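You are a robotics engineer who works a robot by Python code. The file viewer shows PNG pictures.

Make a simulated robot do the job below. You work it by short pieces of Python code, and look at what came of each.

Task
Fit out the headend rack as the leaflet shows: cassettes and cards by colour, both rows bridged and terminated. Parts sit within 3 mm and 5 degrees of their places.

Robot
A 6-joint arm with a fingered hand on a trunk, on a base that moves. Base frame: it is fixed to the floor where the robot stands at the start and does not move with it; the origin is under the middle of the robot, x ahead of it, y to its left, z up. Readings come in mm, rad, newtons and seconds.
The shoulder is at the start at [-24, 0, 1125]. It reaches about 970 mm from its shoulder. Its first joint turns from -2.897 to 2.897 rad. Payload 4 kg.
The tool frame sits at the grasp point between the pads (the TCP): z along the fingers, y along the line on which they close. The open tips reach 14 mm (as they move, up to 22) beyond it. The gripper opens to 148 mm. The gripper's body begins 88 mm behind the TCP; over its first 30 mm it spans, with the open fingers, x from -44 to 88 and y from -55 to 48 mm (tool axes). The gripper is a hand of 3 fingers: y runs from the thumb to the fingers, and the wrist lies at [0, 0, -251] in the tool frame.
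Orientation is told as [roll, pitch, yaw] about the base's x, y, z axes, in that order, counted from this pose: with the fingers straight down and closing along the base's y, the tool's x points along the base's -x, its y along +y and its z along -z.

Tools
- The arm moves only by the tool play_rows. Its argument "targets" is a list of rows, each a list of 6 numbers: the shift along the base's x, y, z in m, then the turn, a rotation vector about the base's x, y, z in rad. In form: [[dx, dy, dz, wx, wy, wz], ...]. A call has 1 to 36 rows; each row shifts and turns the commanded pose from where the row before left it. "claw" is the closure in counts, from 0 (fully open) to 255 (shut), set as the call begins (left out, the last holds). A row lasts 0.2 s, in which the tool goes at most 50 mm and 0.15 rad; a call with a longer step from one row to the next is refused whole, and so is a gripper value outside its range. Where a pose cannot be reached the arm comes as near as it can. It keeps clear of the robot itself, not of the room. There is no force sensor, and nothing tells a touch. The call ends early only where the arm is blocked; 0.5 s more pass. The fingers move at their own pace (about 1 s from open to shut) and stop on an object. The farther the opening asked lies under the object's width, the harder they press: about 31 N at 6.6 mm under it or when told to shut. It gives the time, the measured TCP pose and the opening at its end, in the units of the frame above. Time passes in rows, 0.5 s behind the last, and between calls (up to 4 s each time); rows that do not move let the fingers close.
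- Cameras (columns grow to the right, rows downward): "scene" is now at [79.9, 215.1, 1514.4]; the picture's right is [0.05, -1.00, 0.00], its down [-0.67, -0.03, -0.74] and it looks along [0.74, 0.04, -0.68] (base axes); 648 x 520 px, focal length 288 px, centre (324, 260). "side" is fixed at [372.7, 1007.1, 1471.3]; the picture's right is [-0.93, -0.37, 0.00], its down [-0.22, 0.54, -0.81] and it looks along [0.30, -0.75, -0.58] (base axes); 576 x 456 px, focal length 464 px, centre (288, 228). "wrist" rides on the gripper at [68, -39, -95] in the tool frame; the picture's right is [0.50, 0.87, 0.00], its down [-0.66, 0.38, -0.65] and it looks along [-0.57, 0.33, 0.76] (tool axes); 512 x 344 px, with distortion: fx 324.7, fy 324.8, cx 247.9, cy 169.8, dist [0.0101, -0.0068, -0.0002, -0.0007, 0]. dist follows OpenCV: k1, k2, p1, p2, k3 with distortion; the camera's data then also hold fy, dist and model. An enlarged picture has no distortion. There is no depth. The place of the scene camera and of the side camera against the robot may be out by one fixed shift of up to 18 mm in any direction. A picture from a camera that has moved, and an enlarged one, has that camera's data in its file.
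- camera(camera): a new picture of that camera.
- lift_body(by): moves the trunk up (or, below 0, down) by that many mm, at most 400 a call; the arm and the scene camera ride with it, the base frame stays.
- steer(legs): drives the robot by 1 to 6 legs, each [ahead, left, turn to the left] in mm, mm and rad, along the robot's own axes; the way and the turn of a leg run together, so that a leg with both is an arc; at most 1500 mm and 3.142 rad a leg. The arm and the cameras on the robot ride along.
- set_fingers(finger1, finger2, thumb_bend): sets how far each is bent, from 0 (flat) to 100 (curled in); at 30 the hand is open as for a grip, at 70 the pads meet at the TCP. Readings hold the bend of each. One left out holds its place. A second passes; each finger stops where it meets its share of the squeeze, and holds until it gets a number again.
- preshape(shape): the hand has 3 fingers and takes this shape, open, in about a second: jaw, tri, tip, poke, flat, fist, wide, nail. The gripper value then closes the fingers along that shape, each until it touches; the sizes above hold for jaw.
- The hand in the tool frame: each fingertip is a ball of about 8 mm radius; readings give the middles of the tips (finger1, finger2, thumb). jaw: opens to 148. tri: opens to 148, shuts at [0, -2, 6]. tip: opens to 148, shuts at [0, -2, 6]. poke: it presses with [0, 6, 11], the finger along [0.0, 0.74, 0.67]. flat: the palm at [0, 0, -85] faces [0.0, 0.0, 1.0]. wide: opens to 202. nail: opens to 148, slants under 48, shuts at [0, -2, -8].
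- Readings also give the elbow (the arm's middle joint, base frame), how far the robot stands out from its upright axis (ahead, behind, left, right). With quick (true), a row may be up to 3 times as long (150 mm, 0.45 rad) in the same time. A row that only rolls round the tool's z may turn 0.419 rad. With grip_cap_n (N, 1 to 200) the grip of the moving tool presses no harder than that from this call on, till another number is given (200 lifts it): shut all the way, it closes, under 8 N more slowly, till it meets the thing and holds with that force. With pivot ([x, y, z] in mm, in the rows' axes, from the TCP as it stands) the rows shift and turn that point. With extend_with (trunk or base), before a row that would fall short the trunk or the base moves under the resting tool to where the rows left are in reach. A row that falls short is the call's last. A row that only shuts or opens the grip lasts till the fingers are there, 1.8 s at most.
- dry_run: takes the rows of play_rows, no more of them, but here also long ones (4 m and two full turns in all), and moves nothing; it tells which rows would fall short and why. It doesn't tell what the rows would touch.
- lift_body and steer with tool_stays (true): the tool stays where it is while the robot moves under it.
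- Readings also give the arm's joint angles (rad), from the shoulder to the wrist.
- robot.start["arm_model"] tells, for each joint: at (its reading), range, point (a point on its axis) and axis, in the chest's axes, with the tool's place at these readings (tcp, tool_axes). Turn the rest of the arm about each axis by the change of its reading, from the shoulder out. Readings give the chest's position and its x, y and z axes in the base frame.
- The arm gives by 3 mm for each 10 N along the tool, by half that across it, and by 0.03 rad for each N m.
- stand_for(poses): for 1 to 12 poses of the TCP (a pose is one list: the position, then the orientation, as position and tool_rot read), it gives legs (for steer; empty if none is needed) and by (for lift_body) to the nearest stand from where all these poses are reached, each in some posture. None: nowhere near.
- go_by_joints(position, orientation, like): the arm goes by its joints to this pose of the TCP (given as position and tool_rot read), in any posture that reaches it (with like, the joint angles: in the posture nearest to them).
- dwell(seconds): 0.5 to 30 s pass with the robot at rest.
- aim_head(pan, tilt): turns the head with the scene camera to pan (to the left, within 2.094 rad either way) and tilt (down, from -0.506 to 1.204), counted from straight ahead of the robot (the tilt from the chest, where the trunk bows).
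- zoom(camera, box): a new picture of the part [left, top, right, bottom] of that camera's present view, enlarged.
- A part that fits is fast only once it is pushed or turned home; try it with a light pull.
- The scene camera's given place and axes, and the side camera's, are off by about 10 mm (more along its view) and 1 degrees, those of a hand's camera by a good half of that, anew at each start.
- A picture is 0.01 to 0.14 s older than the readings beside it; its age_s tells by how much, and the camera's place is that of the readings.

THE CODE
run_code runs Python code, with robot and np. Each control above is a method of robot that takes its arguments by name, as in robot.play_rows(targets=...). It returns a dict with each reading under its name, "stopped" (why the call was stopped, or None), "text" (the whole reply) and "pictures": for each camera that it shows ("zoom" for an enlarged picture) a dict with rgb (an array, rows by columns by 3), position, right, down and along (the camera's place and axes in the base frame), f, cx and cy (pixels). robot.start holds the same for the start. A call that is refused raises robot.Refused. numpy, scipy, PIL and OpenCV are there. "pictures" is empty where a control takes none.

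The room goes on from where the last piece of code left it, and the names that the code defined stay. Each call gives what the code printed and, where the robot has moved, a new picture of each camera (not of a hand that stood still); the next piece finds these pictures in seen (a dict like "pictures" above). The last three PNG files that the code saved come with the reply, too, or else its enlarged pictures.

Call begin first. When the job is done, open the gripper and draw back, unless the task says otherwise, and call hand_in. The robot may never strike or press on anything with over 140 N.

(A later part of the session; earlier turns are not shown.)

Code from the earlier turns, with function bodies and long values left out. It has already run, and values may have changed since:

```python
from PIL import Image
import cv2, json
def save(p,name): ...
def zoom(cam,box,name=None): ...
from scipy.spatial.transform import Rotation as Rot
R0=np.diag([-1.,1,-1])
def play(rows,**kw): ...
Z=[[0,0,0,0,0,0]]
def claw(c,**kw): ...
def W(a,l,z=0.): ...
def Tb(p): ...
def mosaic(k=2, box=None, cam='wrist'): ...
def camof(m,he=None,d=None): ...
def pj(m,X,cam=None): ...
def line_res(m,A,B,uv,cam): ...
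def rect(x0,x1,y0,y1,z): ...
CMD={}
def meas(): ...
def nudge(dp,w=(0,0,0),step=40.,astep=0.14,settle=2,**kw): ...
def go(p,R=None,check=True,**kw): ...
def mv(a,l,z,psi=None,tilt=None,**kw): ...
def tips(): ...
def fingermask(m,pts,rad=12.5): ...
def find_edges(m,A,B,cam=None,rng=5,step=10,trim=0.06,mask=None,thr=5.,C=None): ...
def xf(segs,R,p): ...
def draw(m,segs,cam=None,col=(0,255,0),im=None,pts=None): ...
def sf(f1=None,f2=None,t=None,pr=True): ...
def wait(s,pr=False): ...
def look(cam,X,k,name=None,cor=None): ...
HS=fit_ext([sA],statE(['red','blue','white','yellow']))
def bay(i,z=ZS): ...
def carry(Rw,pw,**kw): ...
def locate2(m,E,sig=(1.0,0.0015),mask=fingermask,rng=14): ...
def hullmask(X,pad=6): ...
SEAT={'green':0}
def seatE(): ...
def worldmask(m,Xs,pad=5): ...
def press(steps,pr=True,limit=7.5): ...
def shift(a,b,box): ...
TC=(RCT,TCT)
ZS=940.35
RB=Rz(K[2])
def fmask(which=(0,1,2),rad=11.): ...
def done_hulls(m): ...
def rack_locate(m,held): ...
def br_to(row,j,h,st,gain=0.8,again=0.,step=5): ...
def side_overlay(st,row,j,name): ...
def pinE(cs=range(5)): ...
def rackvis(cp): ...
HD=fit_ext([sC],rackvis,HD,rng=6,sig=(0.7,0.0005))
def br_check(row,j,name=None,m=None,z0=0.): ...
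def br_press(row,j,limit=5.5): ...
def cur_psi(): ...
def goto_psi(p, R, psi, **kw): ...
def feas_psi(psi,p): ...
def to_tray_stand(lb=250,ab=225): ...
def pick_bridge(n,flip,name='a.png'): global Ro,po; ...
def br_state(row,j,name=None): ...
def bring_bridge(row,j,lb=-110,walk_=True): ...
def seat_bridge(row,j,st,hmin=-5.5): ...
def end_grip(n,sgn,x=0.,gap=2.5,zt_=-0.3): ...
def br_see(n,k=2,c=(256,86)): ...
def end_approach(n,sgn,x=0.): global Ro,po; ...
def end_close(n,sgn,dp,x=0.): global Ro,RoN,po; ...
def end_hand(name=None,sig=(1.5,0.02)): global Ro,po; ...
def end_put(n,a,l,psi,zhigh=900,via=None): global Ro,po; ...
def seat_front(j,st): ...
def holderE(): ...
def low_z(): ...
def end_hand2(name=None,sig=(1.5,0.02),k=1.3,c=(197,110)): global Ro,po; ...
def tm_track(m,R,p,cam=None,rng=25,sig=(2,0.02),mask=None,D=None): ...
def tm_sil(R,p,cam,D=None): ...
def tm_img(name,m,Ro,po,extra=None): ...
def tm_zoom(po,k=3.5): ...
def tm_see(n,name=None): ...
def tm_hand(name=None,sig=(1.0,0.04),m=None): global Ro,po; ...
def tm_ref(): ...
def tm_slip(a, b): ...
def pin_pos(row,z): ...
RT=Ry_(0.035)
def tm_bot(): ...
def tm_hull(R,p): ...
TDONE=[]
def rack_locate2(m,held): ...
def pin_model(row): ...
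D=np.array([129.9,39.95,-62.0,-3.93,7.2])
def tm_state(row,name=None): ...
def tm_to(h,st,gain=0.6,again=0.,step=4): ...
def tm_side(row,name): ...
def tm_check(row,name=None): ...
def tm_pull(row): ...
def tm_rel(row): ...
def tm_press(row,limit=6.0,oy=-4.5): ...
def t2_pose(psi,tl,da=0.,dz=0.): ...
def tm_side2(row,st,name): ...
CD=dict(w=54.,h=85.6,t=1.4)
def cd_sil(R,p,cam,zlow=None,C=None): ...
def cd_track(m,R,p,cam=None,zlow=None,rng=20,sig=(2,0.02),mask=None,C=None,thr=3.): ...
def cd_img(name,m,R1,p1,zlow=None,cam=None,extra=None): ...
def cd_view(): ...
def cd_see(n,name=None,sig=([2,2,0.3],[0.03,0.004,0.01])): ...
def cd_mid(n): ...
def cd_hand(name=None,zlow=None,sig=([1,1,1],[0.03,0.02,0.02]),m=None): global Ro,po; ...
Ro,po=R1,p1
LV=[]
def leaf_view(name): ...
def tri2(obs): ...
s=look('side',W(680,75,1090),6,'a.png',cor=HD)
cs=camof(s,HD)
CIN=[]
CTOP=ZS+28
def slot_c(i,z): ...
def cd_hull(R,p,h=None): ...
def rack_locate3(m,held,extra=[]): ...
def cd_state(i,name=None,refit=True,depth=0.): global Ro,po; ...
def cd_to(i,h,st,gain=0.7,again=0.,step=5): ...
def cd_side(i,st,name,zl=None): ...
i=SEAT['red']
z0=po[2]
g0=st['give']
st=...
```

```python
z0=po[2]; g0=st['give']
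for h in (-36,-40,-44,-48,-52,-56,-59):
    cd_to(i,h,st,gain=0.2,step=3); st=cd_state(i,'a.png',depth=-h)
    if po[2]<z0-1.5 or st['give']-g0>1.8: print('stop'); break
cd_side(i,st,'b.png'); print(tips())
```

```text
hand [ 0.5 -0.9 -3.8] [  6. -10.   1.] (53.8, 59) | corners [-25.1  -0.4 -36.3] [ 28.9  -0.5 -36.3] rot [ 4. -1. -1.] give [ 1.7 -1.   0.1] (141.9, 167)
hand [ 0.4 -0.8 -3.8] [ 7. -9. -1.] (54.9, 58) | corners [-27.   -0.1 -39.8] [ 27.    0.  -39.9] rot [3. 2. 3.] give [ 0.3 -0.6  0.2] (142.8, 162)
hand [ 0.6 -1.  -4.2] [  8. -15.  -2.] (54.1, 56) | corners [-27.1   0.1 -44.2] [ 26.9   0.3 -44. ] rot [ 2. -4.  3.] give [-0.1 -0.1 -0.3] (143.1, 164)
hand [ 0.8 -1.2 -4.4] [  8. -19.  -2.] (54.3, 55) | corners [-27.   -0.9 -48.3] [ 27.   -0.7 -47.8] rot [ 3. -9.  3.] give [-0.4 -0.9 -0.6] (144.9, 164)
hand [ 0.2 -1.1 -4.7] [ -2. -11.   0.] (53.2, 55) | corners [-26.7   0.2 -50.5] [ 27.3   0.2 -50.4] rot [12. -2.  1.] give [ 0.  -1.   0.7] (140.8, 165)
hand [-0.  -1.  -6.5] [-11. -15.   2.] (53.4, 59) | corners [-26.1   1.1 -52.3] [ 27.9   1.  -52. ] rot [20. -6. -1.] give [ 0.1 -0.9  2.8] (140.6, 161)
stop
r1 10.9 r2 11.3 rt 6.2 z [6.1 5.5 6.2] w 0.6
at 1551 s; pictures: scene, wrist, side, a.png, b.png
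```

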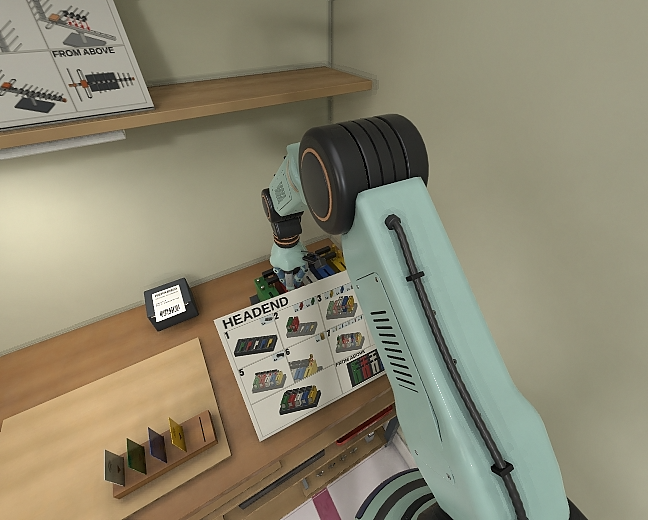

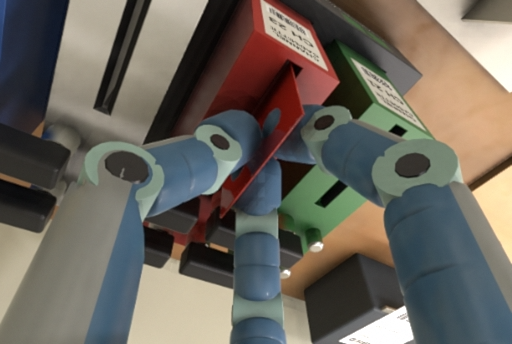

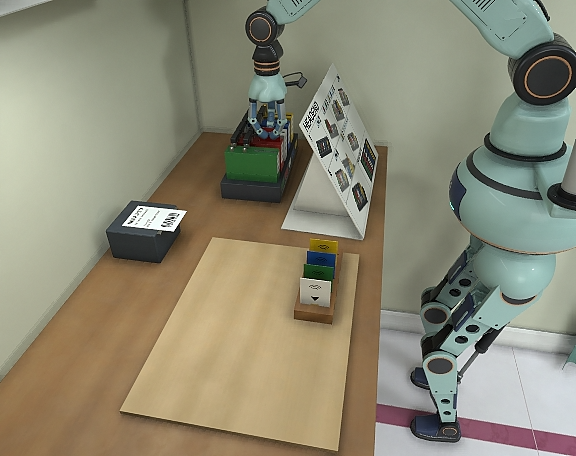

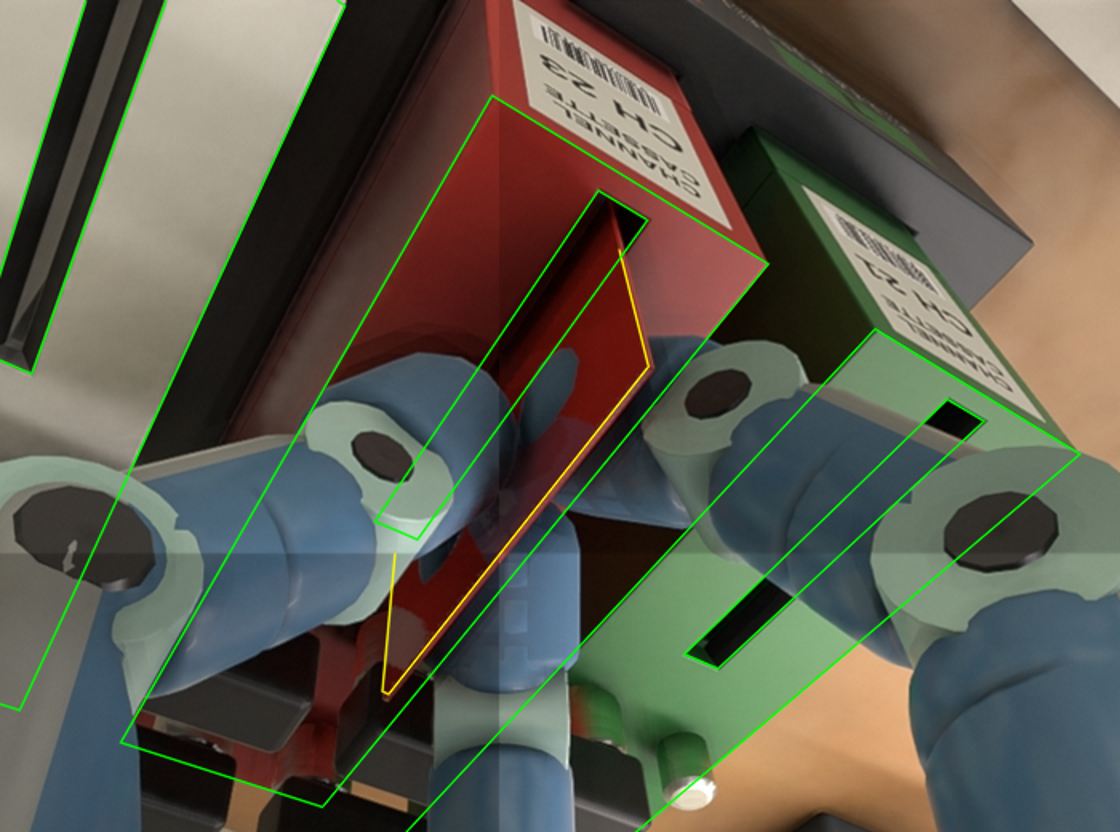

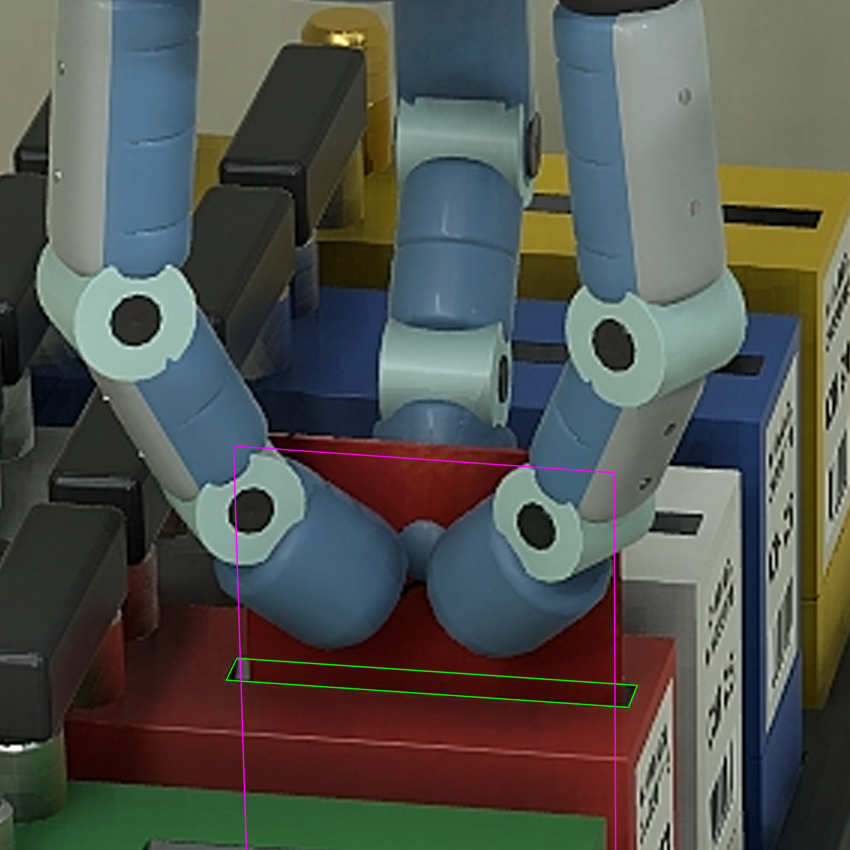

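```python
nudge([0,0,2],step=2,settle=1); sf(65,65,64); wait(0.5); nudge([0,0,34],step=8,settle=3)
def cd_check(i,name=None,top=35.6):
    m=mosaic(2); pt,Rt=meas(); c=slot_c(i,ZS+top)
    pt,Rt=rack_locate3(m,(cd_hull(RB,c+[0,0,3],top+3)-pt)@Rt); cam=camof(m,None,m['d'])
    R1,p1=cd_track(m,RB,c,cam,zlow=-(top-4),sig=([0.6,0.8,3],[0.02,0.008,0.006]),mask=fmask((0,1,2),11),rng=20)
    print('card',i,'top',(RB.T@(p1-slot_c(i,ZS))).round(2),'rot',(Rot.from_matrix(RB.T@R1).as_rotvec()*1000).round(0),m['score'])
    if name: Image.fromarray(draw(m,seatE(),cam,im=draw(m,xf(cd_sil(R1,p1,cam,-(top-4)),R1,p1),cam,col=(255,255,0)))[:520,200:900]).resize((1120,832),Image.BICUBIC).save(name)
    return dict(pt=pt,Rt=Rt,Rw=R1,pw=p1)
ck=cd_check(i,'a.png'); cd_side(i,ck,'b.png',-35)
```

```text
sf 65 65 64 [[14.4, 8.2, 6.2], [-14.6, 8.8, 5.9], [-0.4, -16.5, 5.4]] [65.0, 65.0, 65.0] 13.7
card 1 top [ 1.1  -0.79 34.58] rot [-3.  4.  0.] (35.2, 48)
at 1556 s; pictures: scene, wrist, side, a.png, b.png
```

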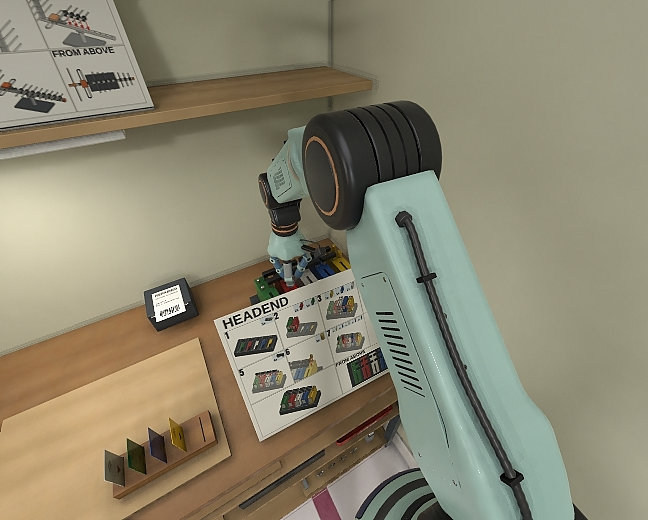

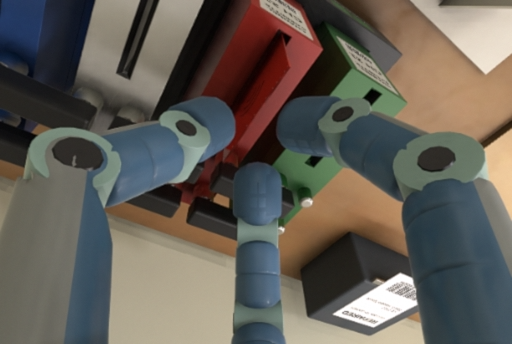

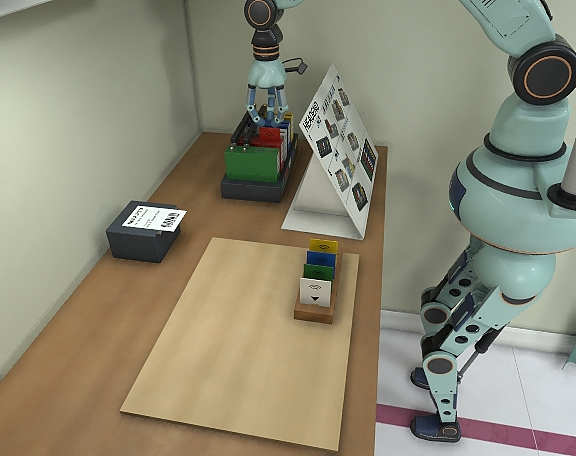

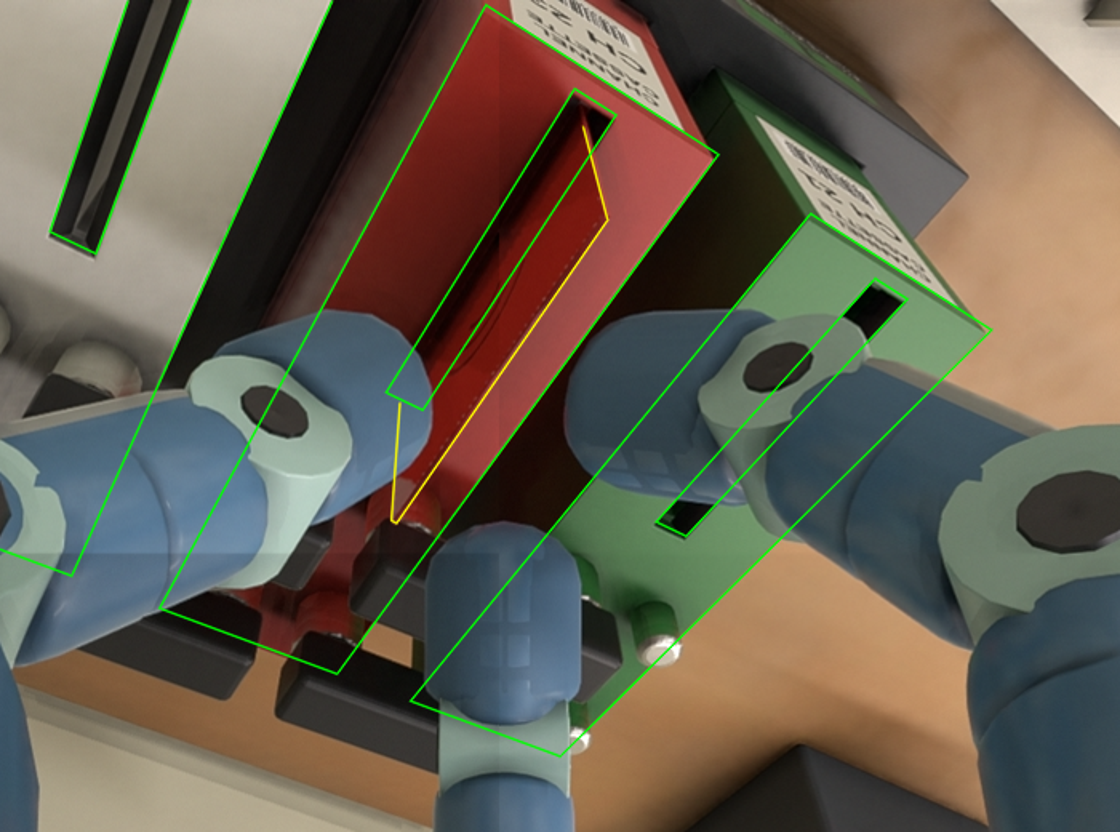

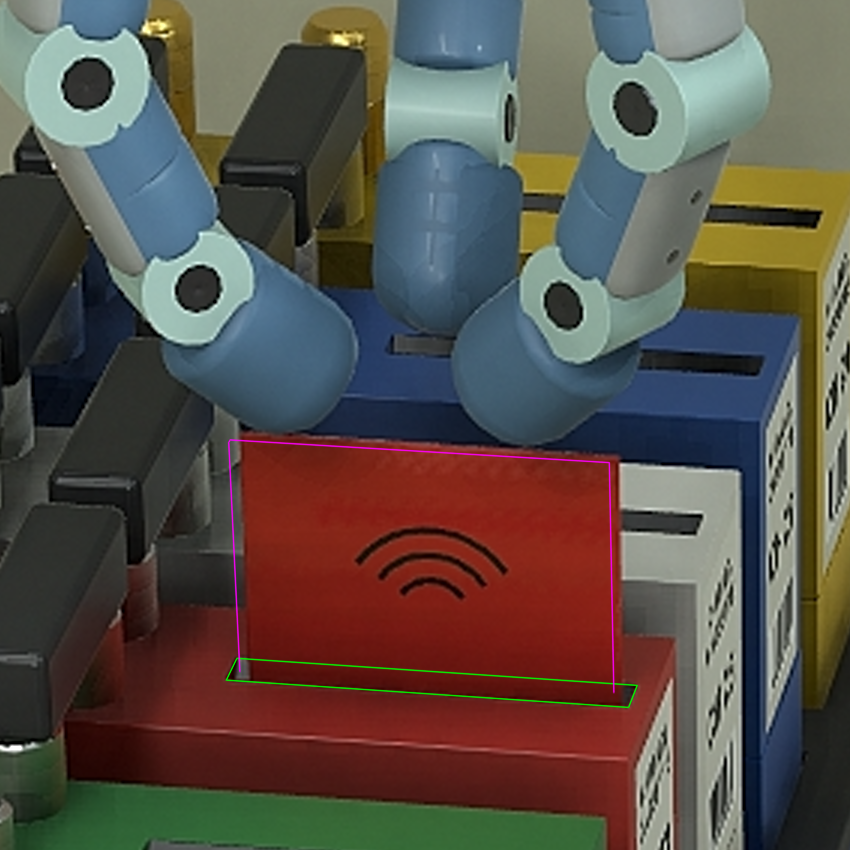

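```python
CTOP=ZS+35.6
def cd_rel(i):
    c=slot_c(i,CTOP); m=mosaic(2); pt,Rt=meas(); pt,Rt=rack_locate3(m,(cd_hull(RB,c+[0,0,3],39)-pt)@Rt); e=RB.T@(pt-c)
    print('tcp rel top',e.round(1),'give',(RB.T@(pt-CMD['p'])).round(1),tips(),m['score']); return e
def cd_press(i,limit=6.0,oy=-5.0):
    c=slot_c(i,CTOP); o=RB@[0,oy,0]
    go(c+o+[0,0,32],RT,step=10); claw(250); play(Z*5)
    go(c+o+[0,0,22],RT,step=6,settle=3)
    for k in range(3):
        e=cd_rel(i); d_=np.array([0,oy,0])-e*[1,1,0]
        if abs(d_[1])<0.8 and abs(d_[0])<2: break
        nudge(RB@d_*0.7,settle=3)
    z0=look('side',slot_c(i,975),6,cor=HD)
    g0=meas()[0][2]-CMD['p'][2]
    g=press([4,3,2,2,2,2,1.5],limit=limit+g0-1); cd_rel(i); cd_side(i,None,'c.png')
    go(c+o+[0,0,34],RT,step=8,settle=2)
    z1=look('side',slot_c(i,975),6,cor=HD); u,v=pj(z0,slot_c(i,CTOP-17),camof(z0,HD))[0].astype(int)
    try: print('shift px',shift(z0,z1,(u-35,v-16,u+35,v+18)))
    except Exception as ex: print('no shift',ex)
cd_press(i); claw(170); play(Z*3); ck=cd_check(i,'a.png'); cd_side(i,dict(Rw=RB,pw=slot_c(i,CTOP)),'b.png',-35)
```

```text
tcp rel top [-0.1 -5.1 22.5] give [-0.1 -0.1  0.5] r1 9.6 r2 8.8 rt 10.4 z [6.3 5.6 5.2] w 3.5 (149.8, 172)
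cmd z 994.0 tcp 995.4 give 1.5 tips z [6.3 5.6 5.2] xy [ 0.3 -0.4]
cmd z 991.0 tcp 992.3 give 1.4 tips z [6.3 5.6 5.2] xy [-0.4  0.6]
cmd z 989.0 tcp 992.1 give 3.2 tips z [6.3 5.5 5.2] xy [-0.5  0.8]
cmd z 987.0 tcp 993.0 give 6.0 tips z [5.8 5.5 5.2] xy [-0.4  0.5]
cmd z 985.0 tcp 992.3 give 7.4 tips z [5.8 6.1 5.2] xy [ 0.2 -0.4]
tcp rel top [ 0.3 -5.1 15.8] give [ 0.3 -0.1  6.8] r1 9.5 r2 8.3 rt 10.4 z [5.8 6.1 5.2] w 3.5 (148.3, 172)
shift px [-0.39  1.62]
card 1 top [-0.1   0.97 33.73] rot [ 3. -5.  2.] (49.9, 55)
at 1570 s; pictures: scene, wrist, side, c.png, a.png, b.png
```

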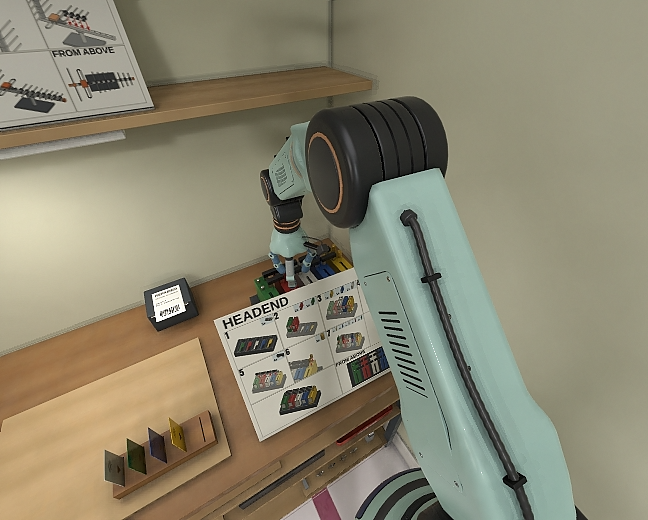

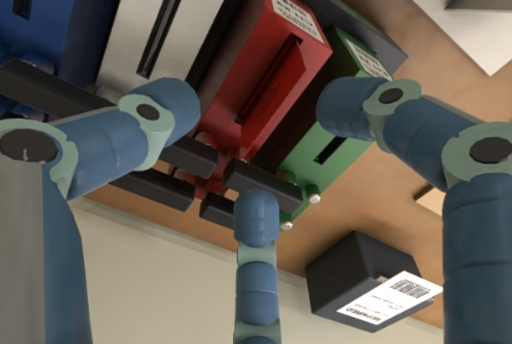

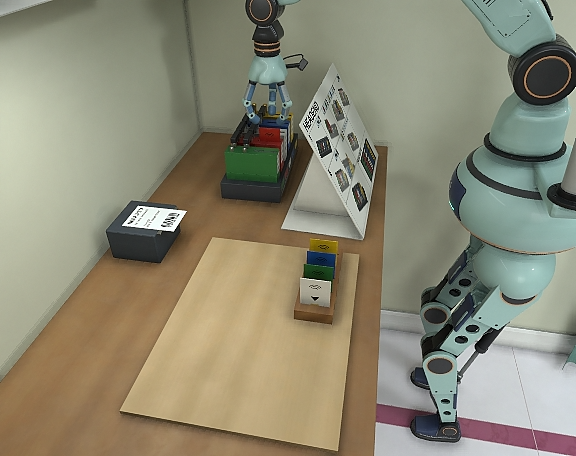

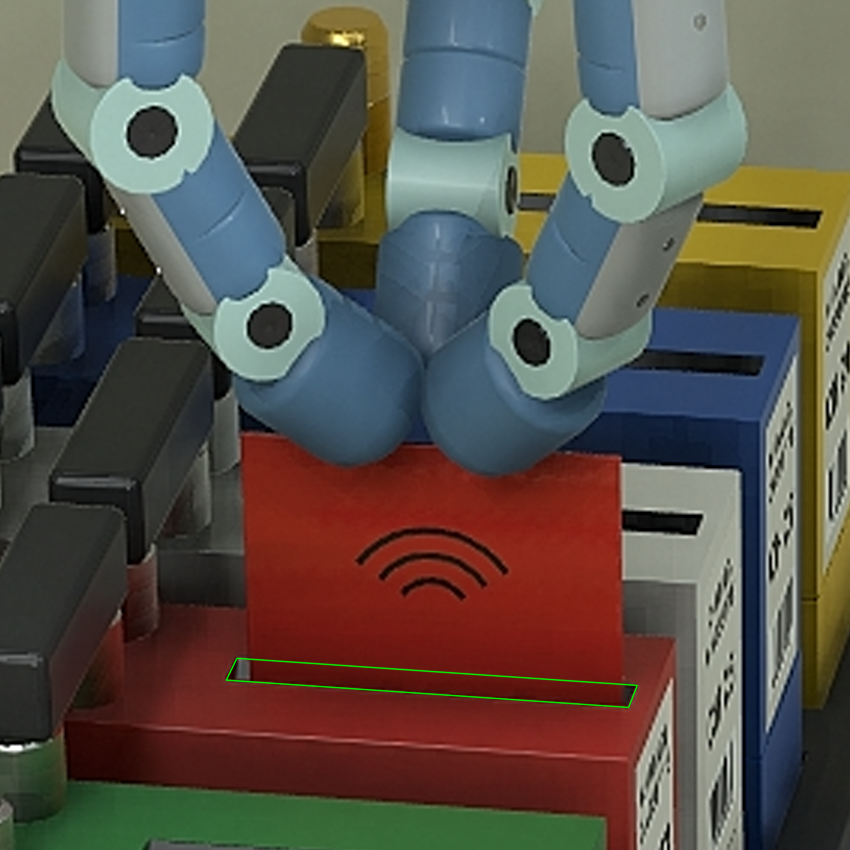

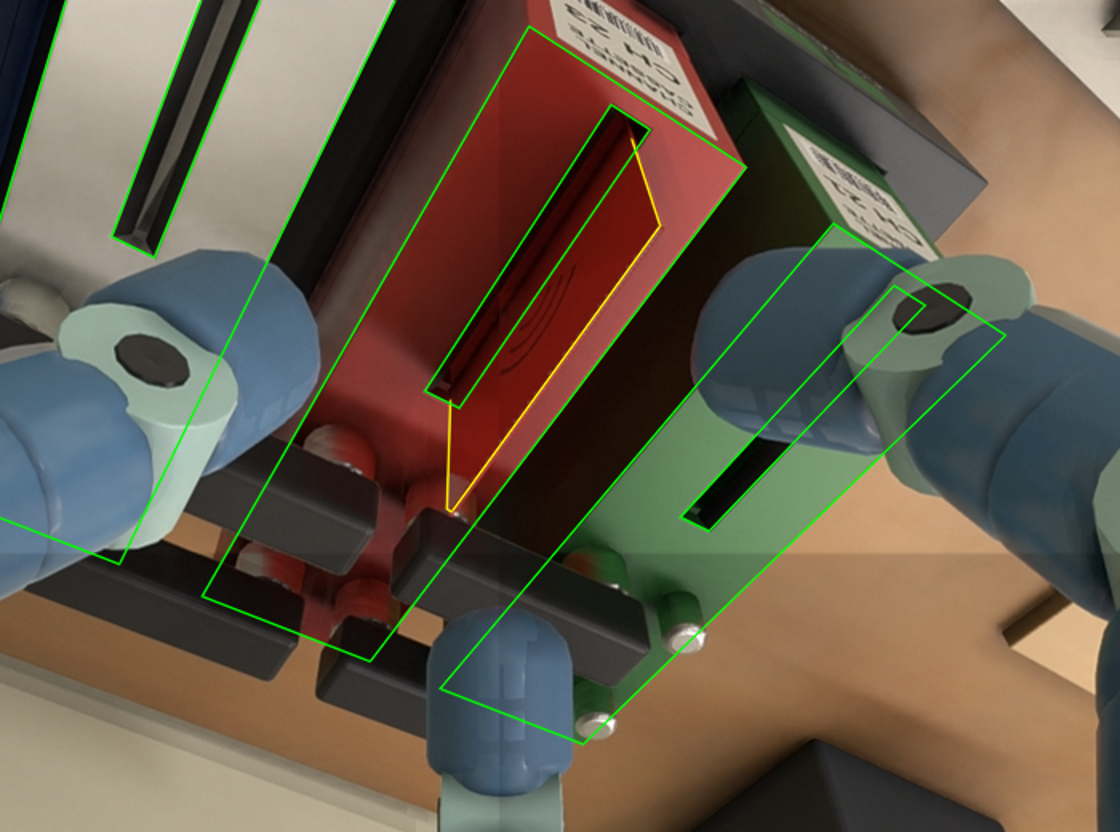

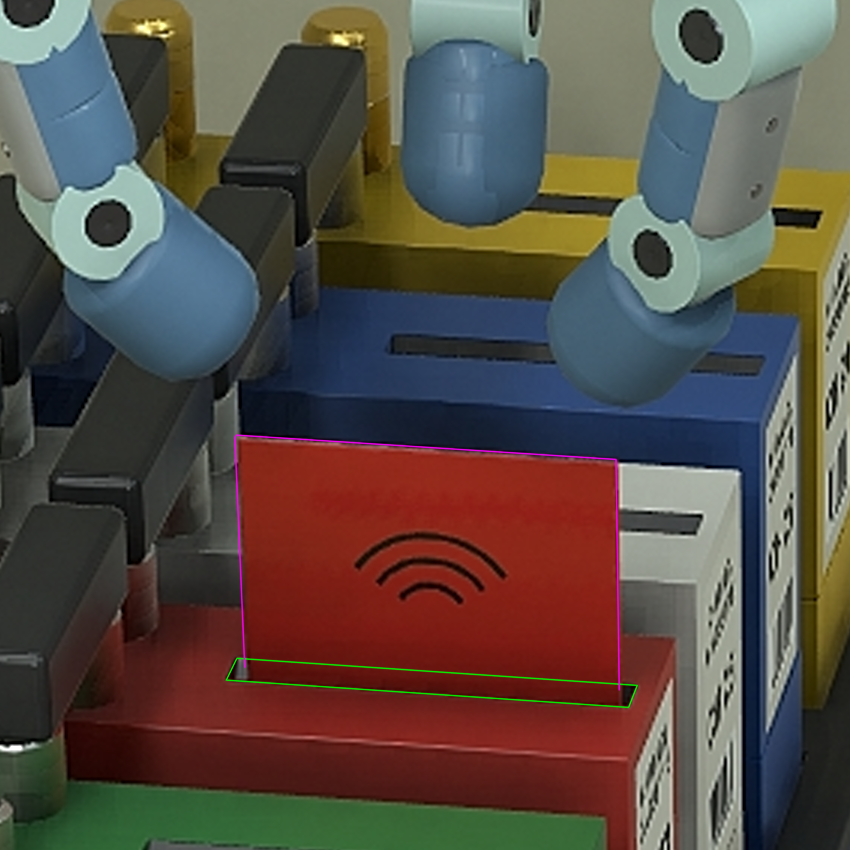

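```python
def cd_pull(i):
    c=slot_c(i,CTOP); sf(63,63,62,pr=False)
    go(c+RB@[0,2.5,16],RT,step=8,settle=3); e=cd_rel(i)
    nudge(RB@np.r_[(np.array([0,2.6])-e[:2])*0.7,-4-e[2]],step=4,settle=3); e=cd_rel(i)
    sf(68,68,66,pr=False); sf(t=68,pr=False); sf(t=71.5); wait(0.5)
    s0=look('side',slot_c(i,975),6,cor=HD); p0=meas()[0]
    for k in range(2):
        nudge([0,0,2.5],step=1.5,settle=2); print('tcp rose',(meas()[0]-p0).round(1),tips())
    s1=look('side',slot_c(i,975),6,cor=HD)
    Image.fromarray(cv2.resize(np.hstack([s['rgb'][170:340,200:380] for s in (s0,s1)]),None,fx=4,fy=4,interpolation=cv2.INTER_CUBIC)).save('c.png')
cd_pull(i)
```

```text
tcp rel top [ 1.8  2.2 16.1] give [ 1.8 -0.3  0.1] r1 22.5 r2 21.0 rt 23.2 z [6.1 5.9 6. ] w 23.1 (137.3, 162)
tcp rel top [-0.2  2.3 -4.7] give [ 1.1 -0.5 -0.6] r1 22.5 r2 21.0 rt 23.2 z [6.1 5.9 6. ] w 23.1 (125.0, 141)
sf None None 71.5 [[9.6, 5.3, 6.2], [-11.3, 6.1, 5.3], [0.2, -7.8, 5.4]] [68.0, 68.0, 71.0] 1.3
tcp rose [-0.4 -0.2  3.1] r1 11.1 r2 12.8 rt 8.1 z [6.5 5.3 5.8] w 1.6
tcp rose [ 0.5 -0.6  4.6] r1 11.7 r2 12.8 rt 6.0 z [5.8 5.3 6.2] w 1.4
at 1582 s; pictures: scene, wrist, side, c.png
```

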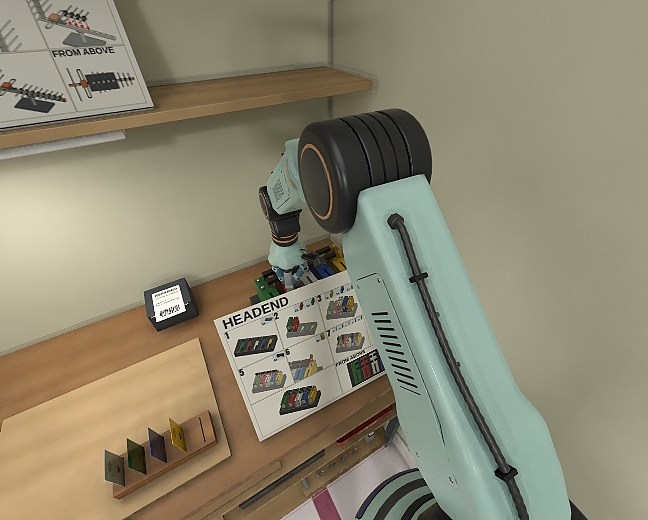

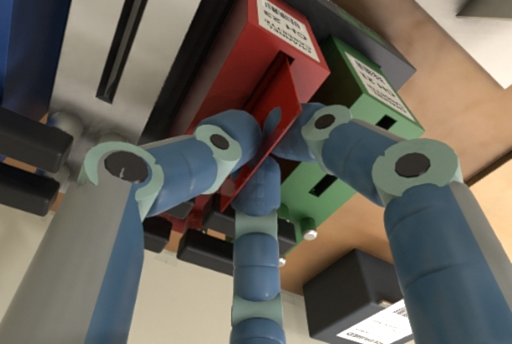

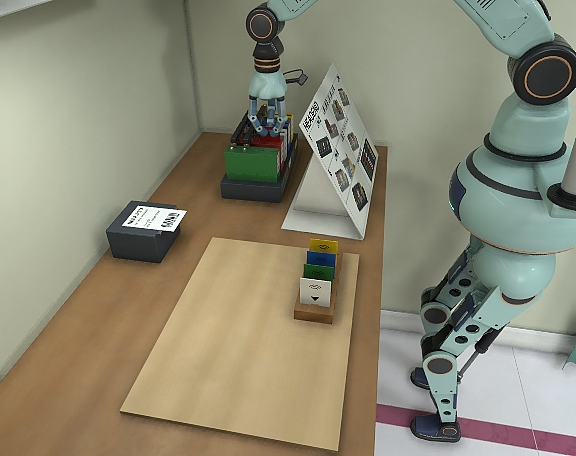

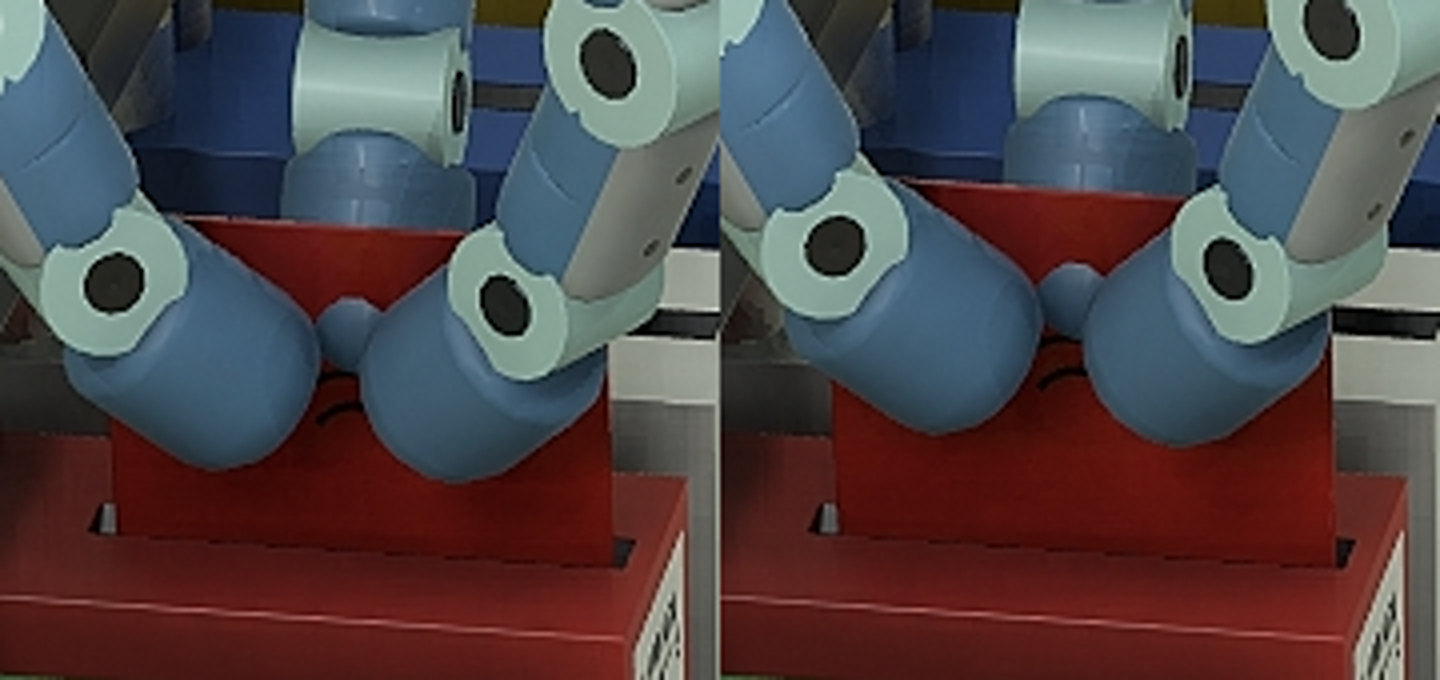

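```python
nudge([0,0,-5.5],step=2,settle=2); sf(65,65,64); wait(0.5); nudge([0,0,40],step=8,settle=2); CIN.append(i)
p=Tb(CMD['p']); mv(p[0]+10,p[1],1040,step=20); mv(820,-300,1040,step=30,settle=2)
robot.aim_head(pan=-0.15,tilt=1.0)
s=robot.camera(camera='scene')['pictures']['scene']; save(s,'a.png')
```

```text
sf 65 65 64 [[15.1, 8.1, 6.3], [-15.0, 7.3, 6.0], [-0.1, -15.2, 6.2]] [65.0, 65.0, 66.0] 13.3
at 1591 s; pictures: scene, wrist, side, a.png
```

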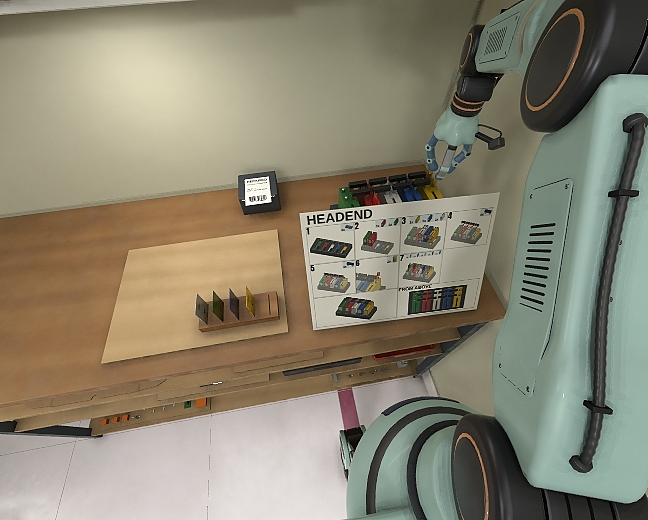

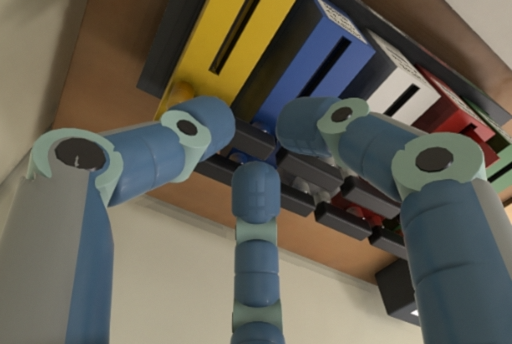

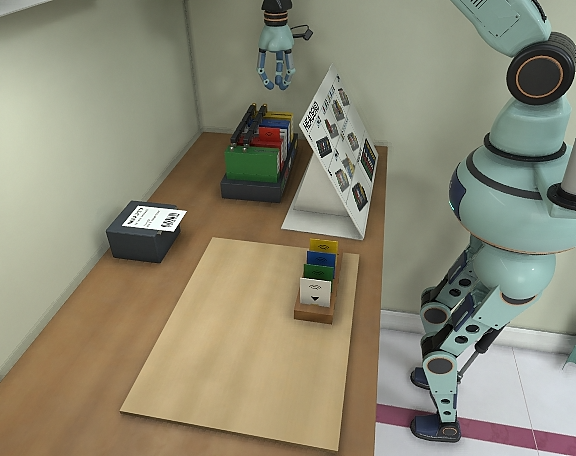

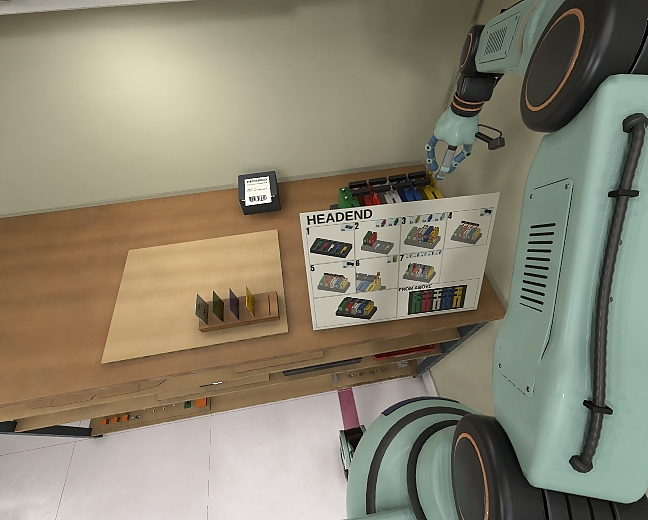

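```python
def big(box,name,crop,k=4):
    z=zoom('scene',box); l,t_,r_,b_=crop
    Image.fromarray(cv2.resize(z['rgb'][t_:b_,l:r_],None,fx=k,fy=k,interpolation=cv2.INTER_LANCZOS4)).save(name); return z
ZF=big([302,264,410,351],'a.png',(180,160,480,360),4)
Z7=big([366,225,474,312],'b.png',(180,140,480,370),4)
ZA=big([384,255,492,342],'c.png',(130,160,520,370),3)
```

```text
at 1591 s; pictures: a.png, b.png, c.png
```

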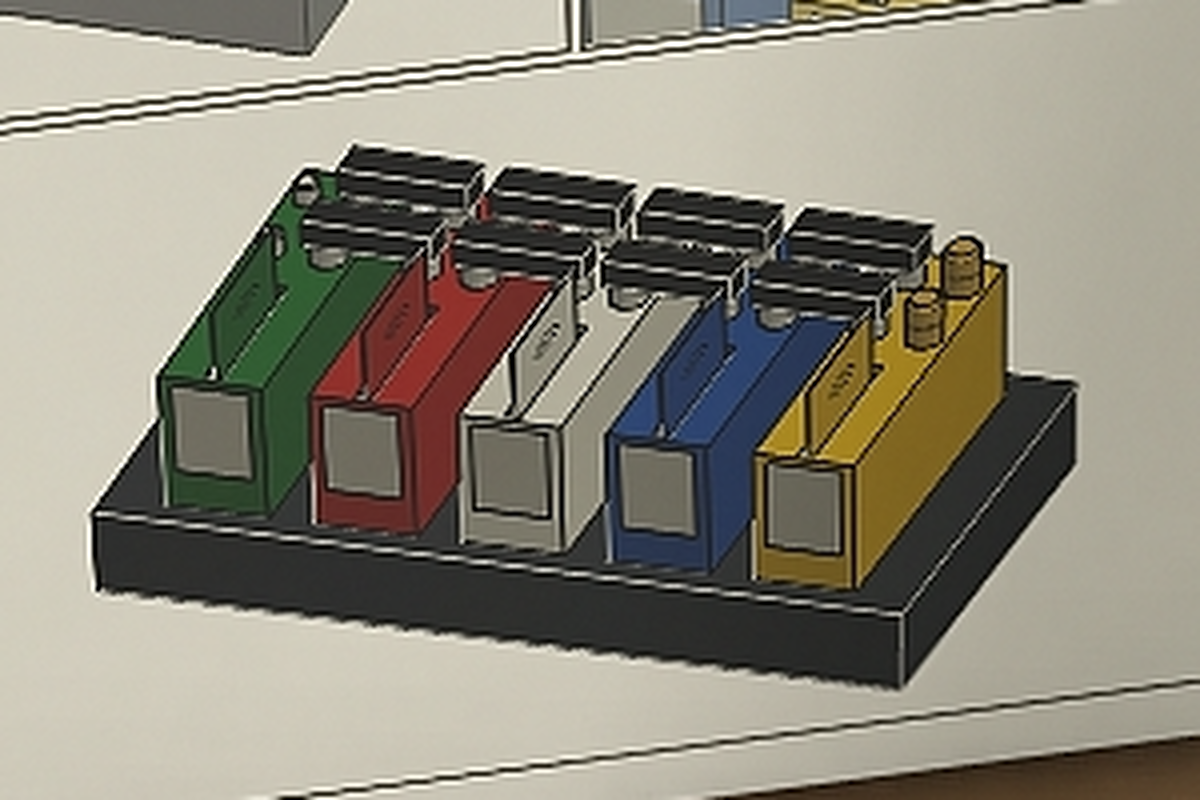

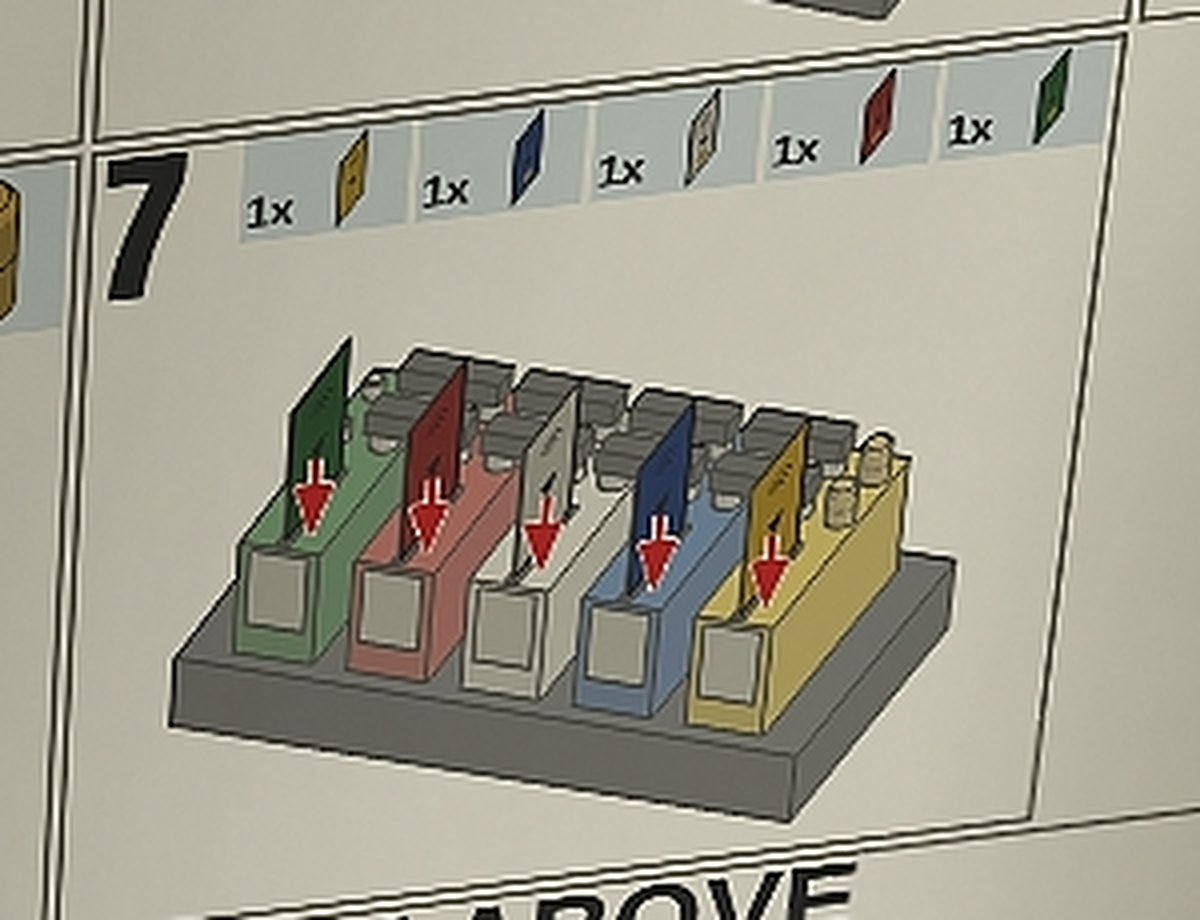

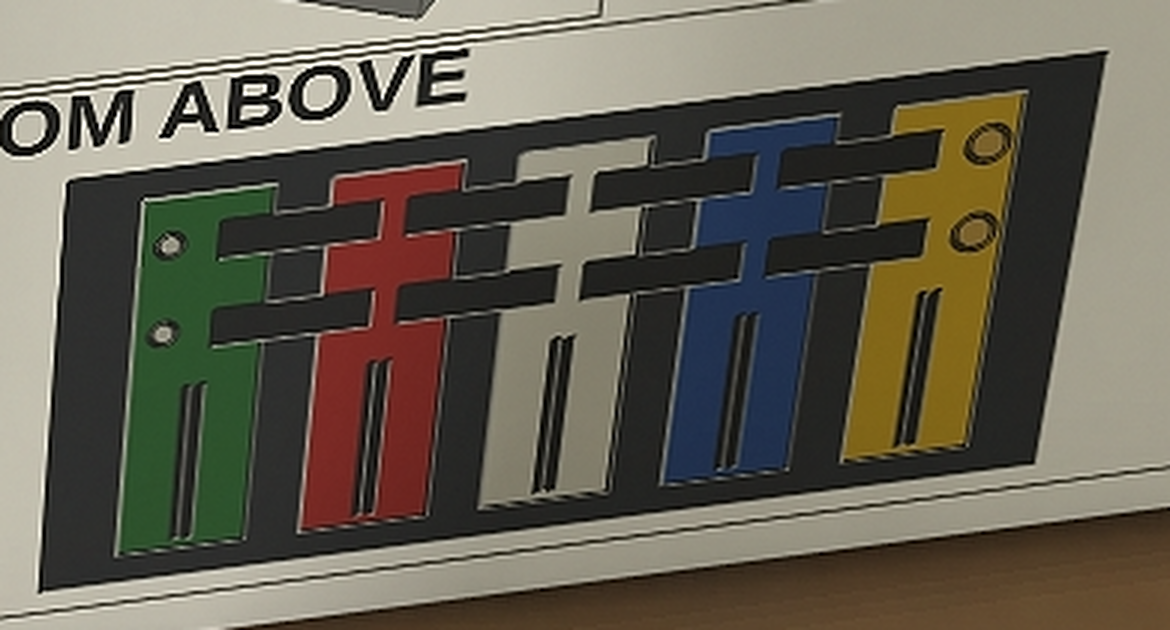

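```python
robot.aim_head(pan=-0.5,tilt=0.75)
def cd_sidefit(i,s=None):
    s=look('side',slot_c(i,975),6,cor=HD) if s is None else s; cs=camof(s,HD); c=slot_c(i,CTOP)
    out=[]
    for A,B in (([-22,0,0],[22,0,0]),([-27,0,-4],[-27,0,-28]),([27,0,-4],[27,0,-28])):
        A,B=c+RB@A,c+RB@B; uv=find_edges(s,A,B,cs,rng=4,step=3,thr=5)
        r=line_res(s,A,B,uv,cs); h=len(r)//2; out+=[np.median(r[:h]),np.median(r[h:])]
    print('side px: top',np.round(out[:2],2),'front edge',np.round(out[2:4],2),'back edge',np.round(out[4:],2)); return s
i=1
sA=cd_sidefit(i)
go(slot_c(i,1030),RT,step=30); cd_press(i,limit=8); claw(170); play(Z*3)
sB=cd_sidefit(i); wait(3); cd_sidefit(i); ck=cd_check(i,'a.png')
Image.fromarray(cv2.resize(np.hstack([s['rgb'][200:330,205:375] for s in (sA,sB)]),None,fx=4,fy=4,interpolation=cv2.INTER_CUBIC)).save('b.png')
```

```text
side px: top [1.91 2.02] front edge [0.84 0.55] back edge [0.78 0.83]
tcp rel top [ 1.4 -5.  21.4] give [ 1.4 -0.  -0.6] r1 7.3 r2 6.9 rt 8.4 z [3.3 4.2 4.7] w 5.6 (152.4, 175)
cmd z 994.0 tcp 992.6 give -1.3 tips z [3.3 4.2 4.7] xy [-1.1 -0.8]
cmd z 991.0 tcp 990.6 give -0.4 tips z [3.3 4.2 4.7] xy [-0.7 -0.4]
cmd z 989.0 tcp 990.4 give 1.4 tips z [3.3 4.2 4.7] xy [-0.4 -0.5]
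cmd z 987.0 tcp 990.8 give 3.9 tips z [3.5 4.2 5.5] xy [-0.1  0.3]
cmd z 985.0 tcp 990.3 give 5.3 tips z [3.5 3.7 5.5] xy [0.  0.3]
cmd z 983.0 tcp 989.7 give 6.7 tips z [3.5 3.7 5.5] xy [0.2 0.4]
tcp rel top [-0.1 -4.8 13.9] give [-0.1  0.2  6.9] r1 7.1 r2 6.6 rt 9.6 z [3.5 3.7 5.5] w 6.1 (145.1, 170)
shift px [-0.32 -0.16]
side px: top [2.17 2.2 ] front edge [1.03 1.2 ] back edge [1.   0.98]
side px: top [2.18 2.19] front edge [1.03 1.21] back edge [1.01 0.99]
card 1 top [ 1.21 -1.   33.15] rot [26. -4.  1.] (45.3, 53)
at 1613 s; pictures: scene, wrist, side, c.png, a.png, b.png
```

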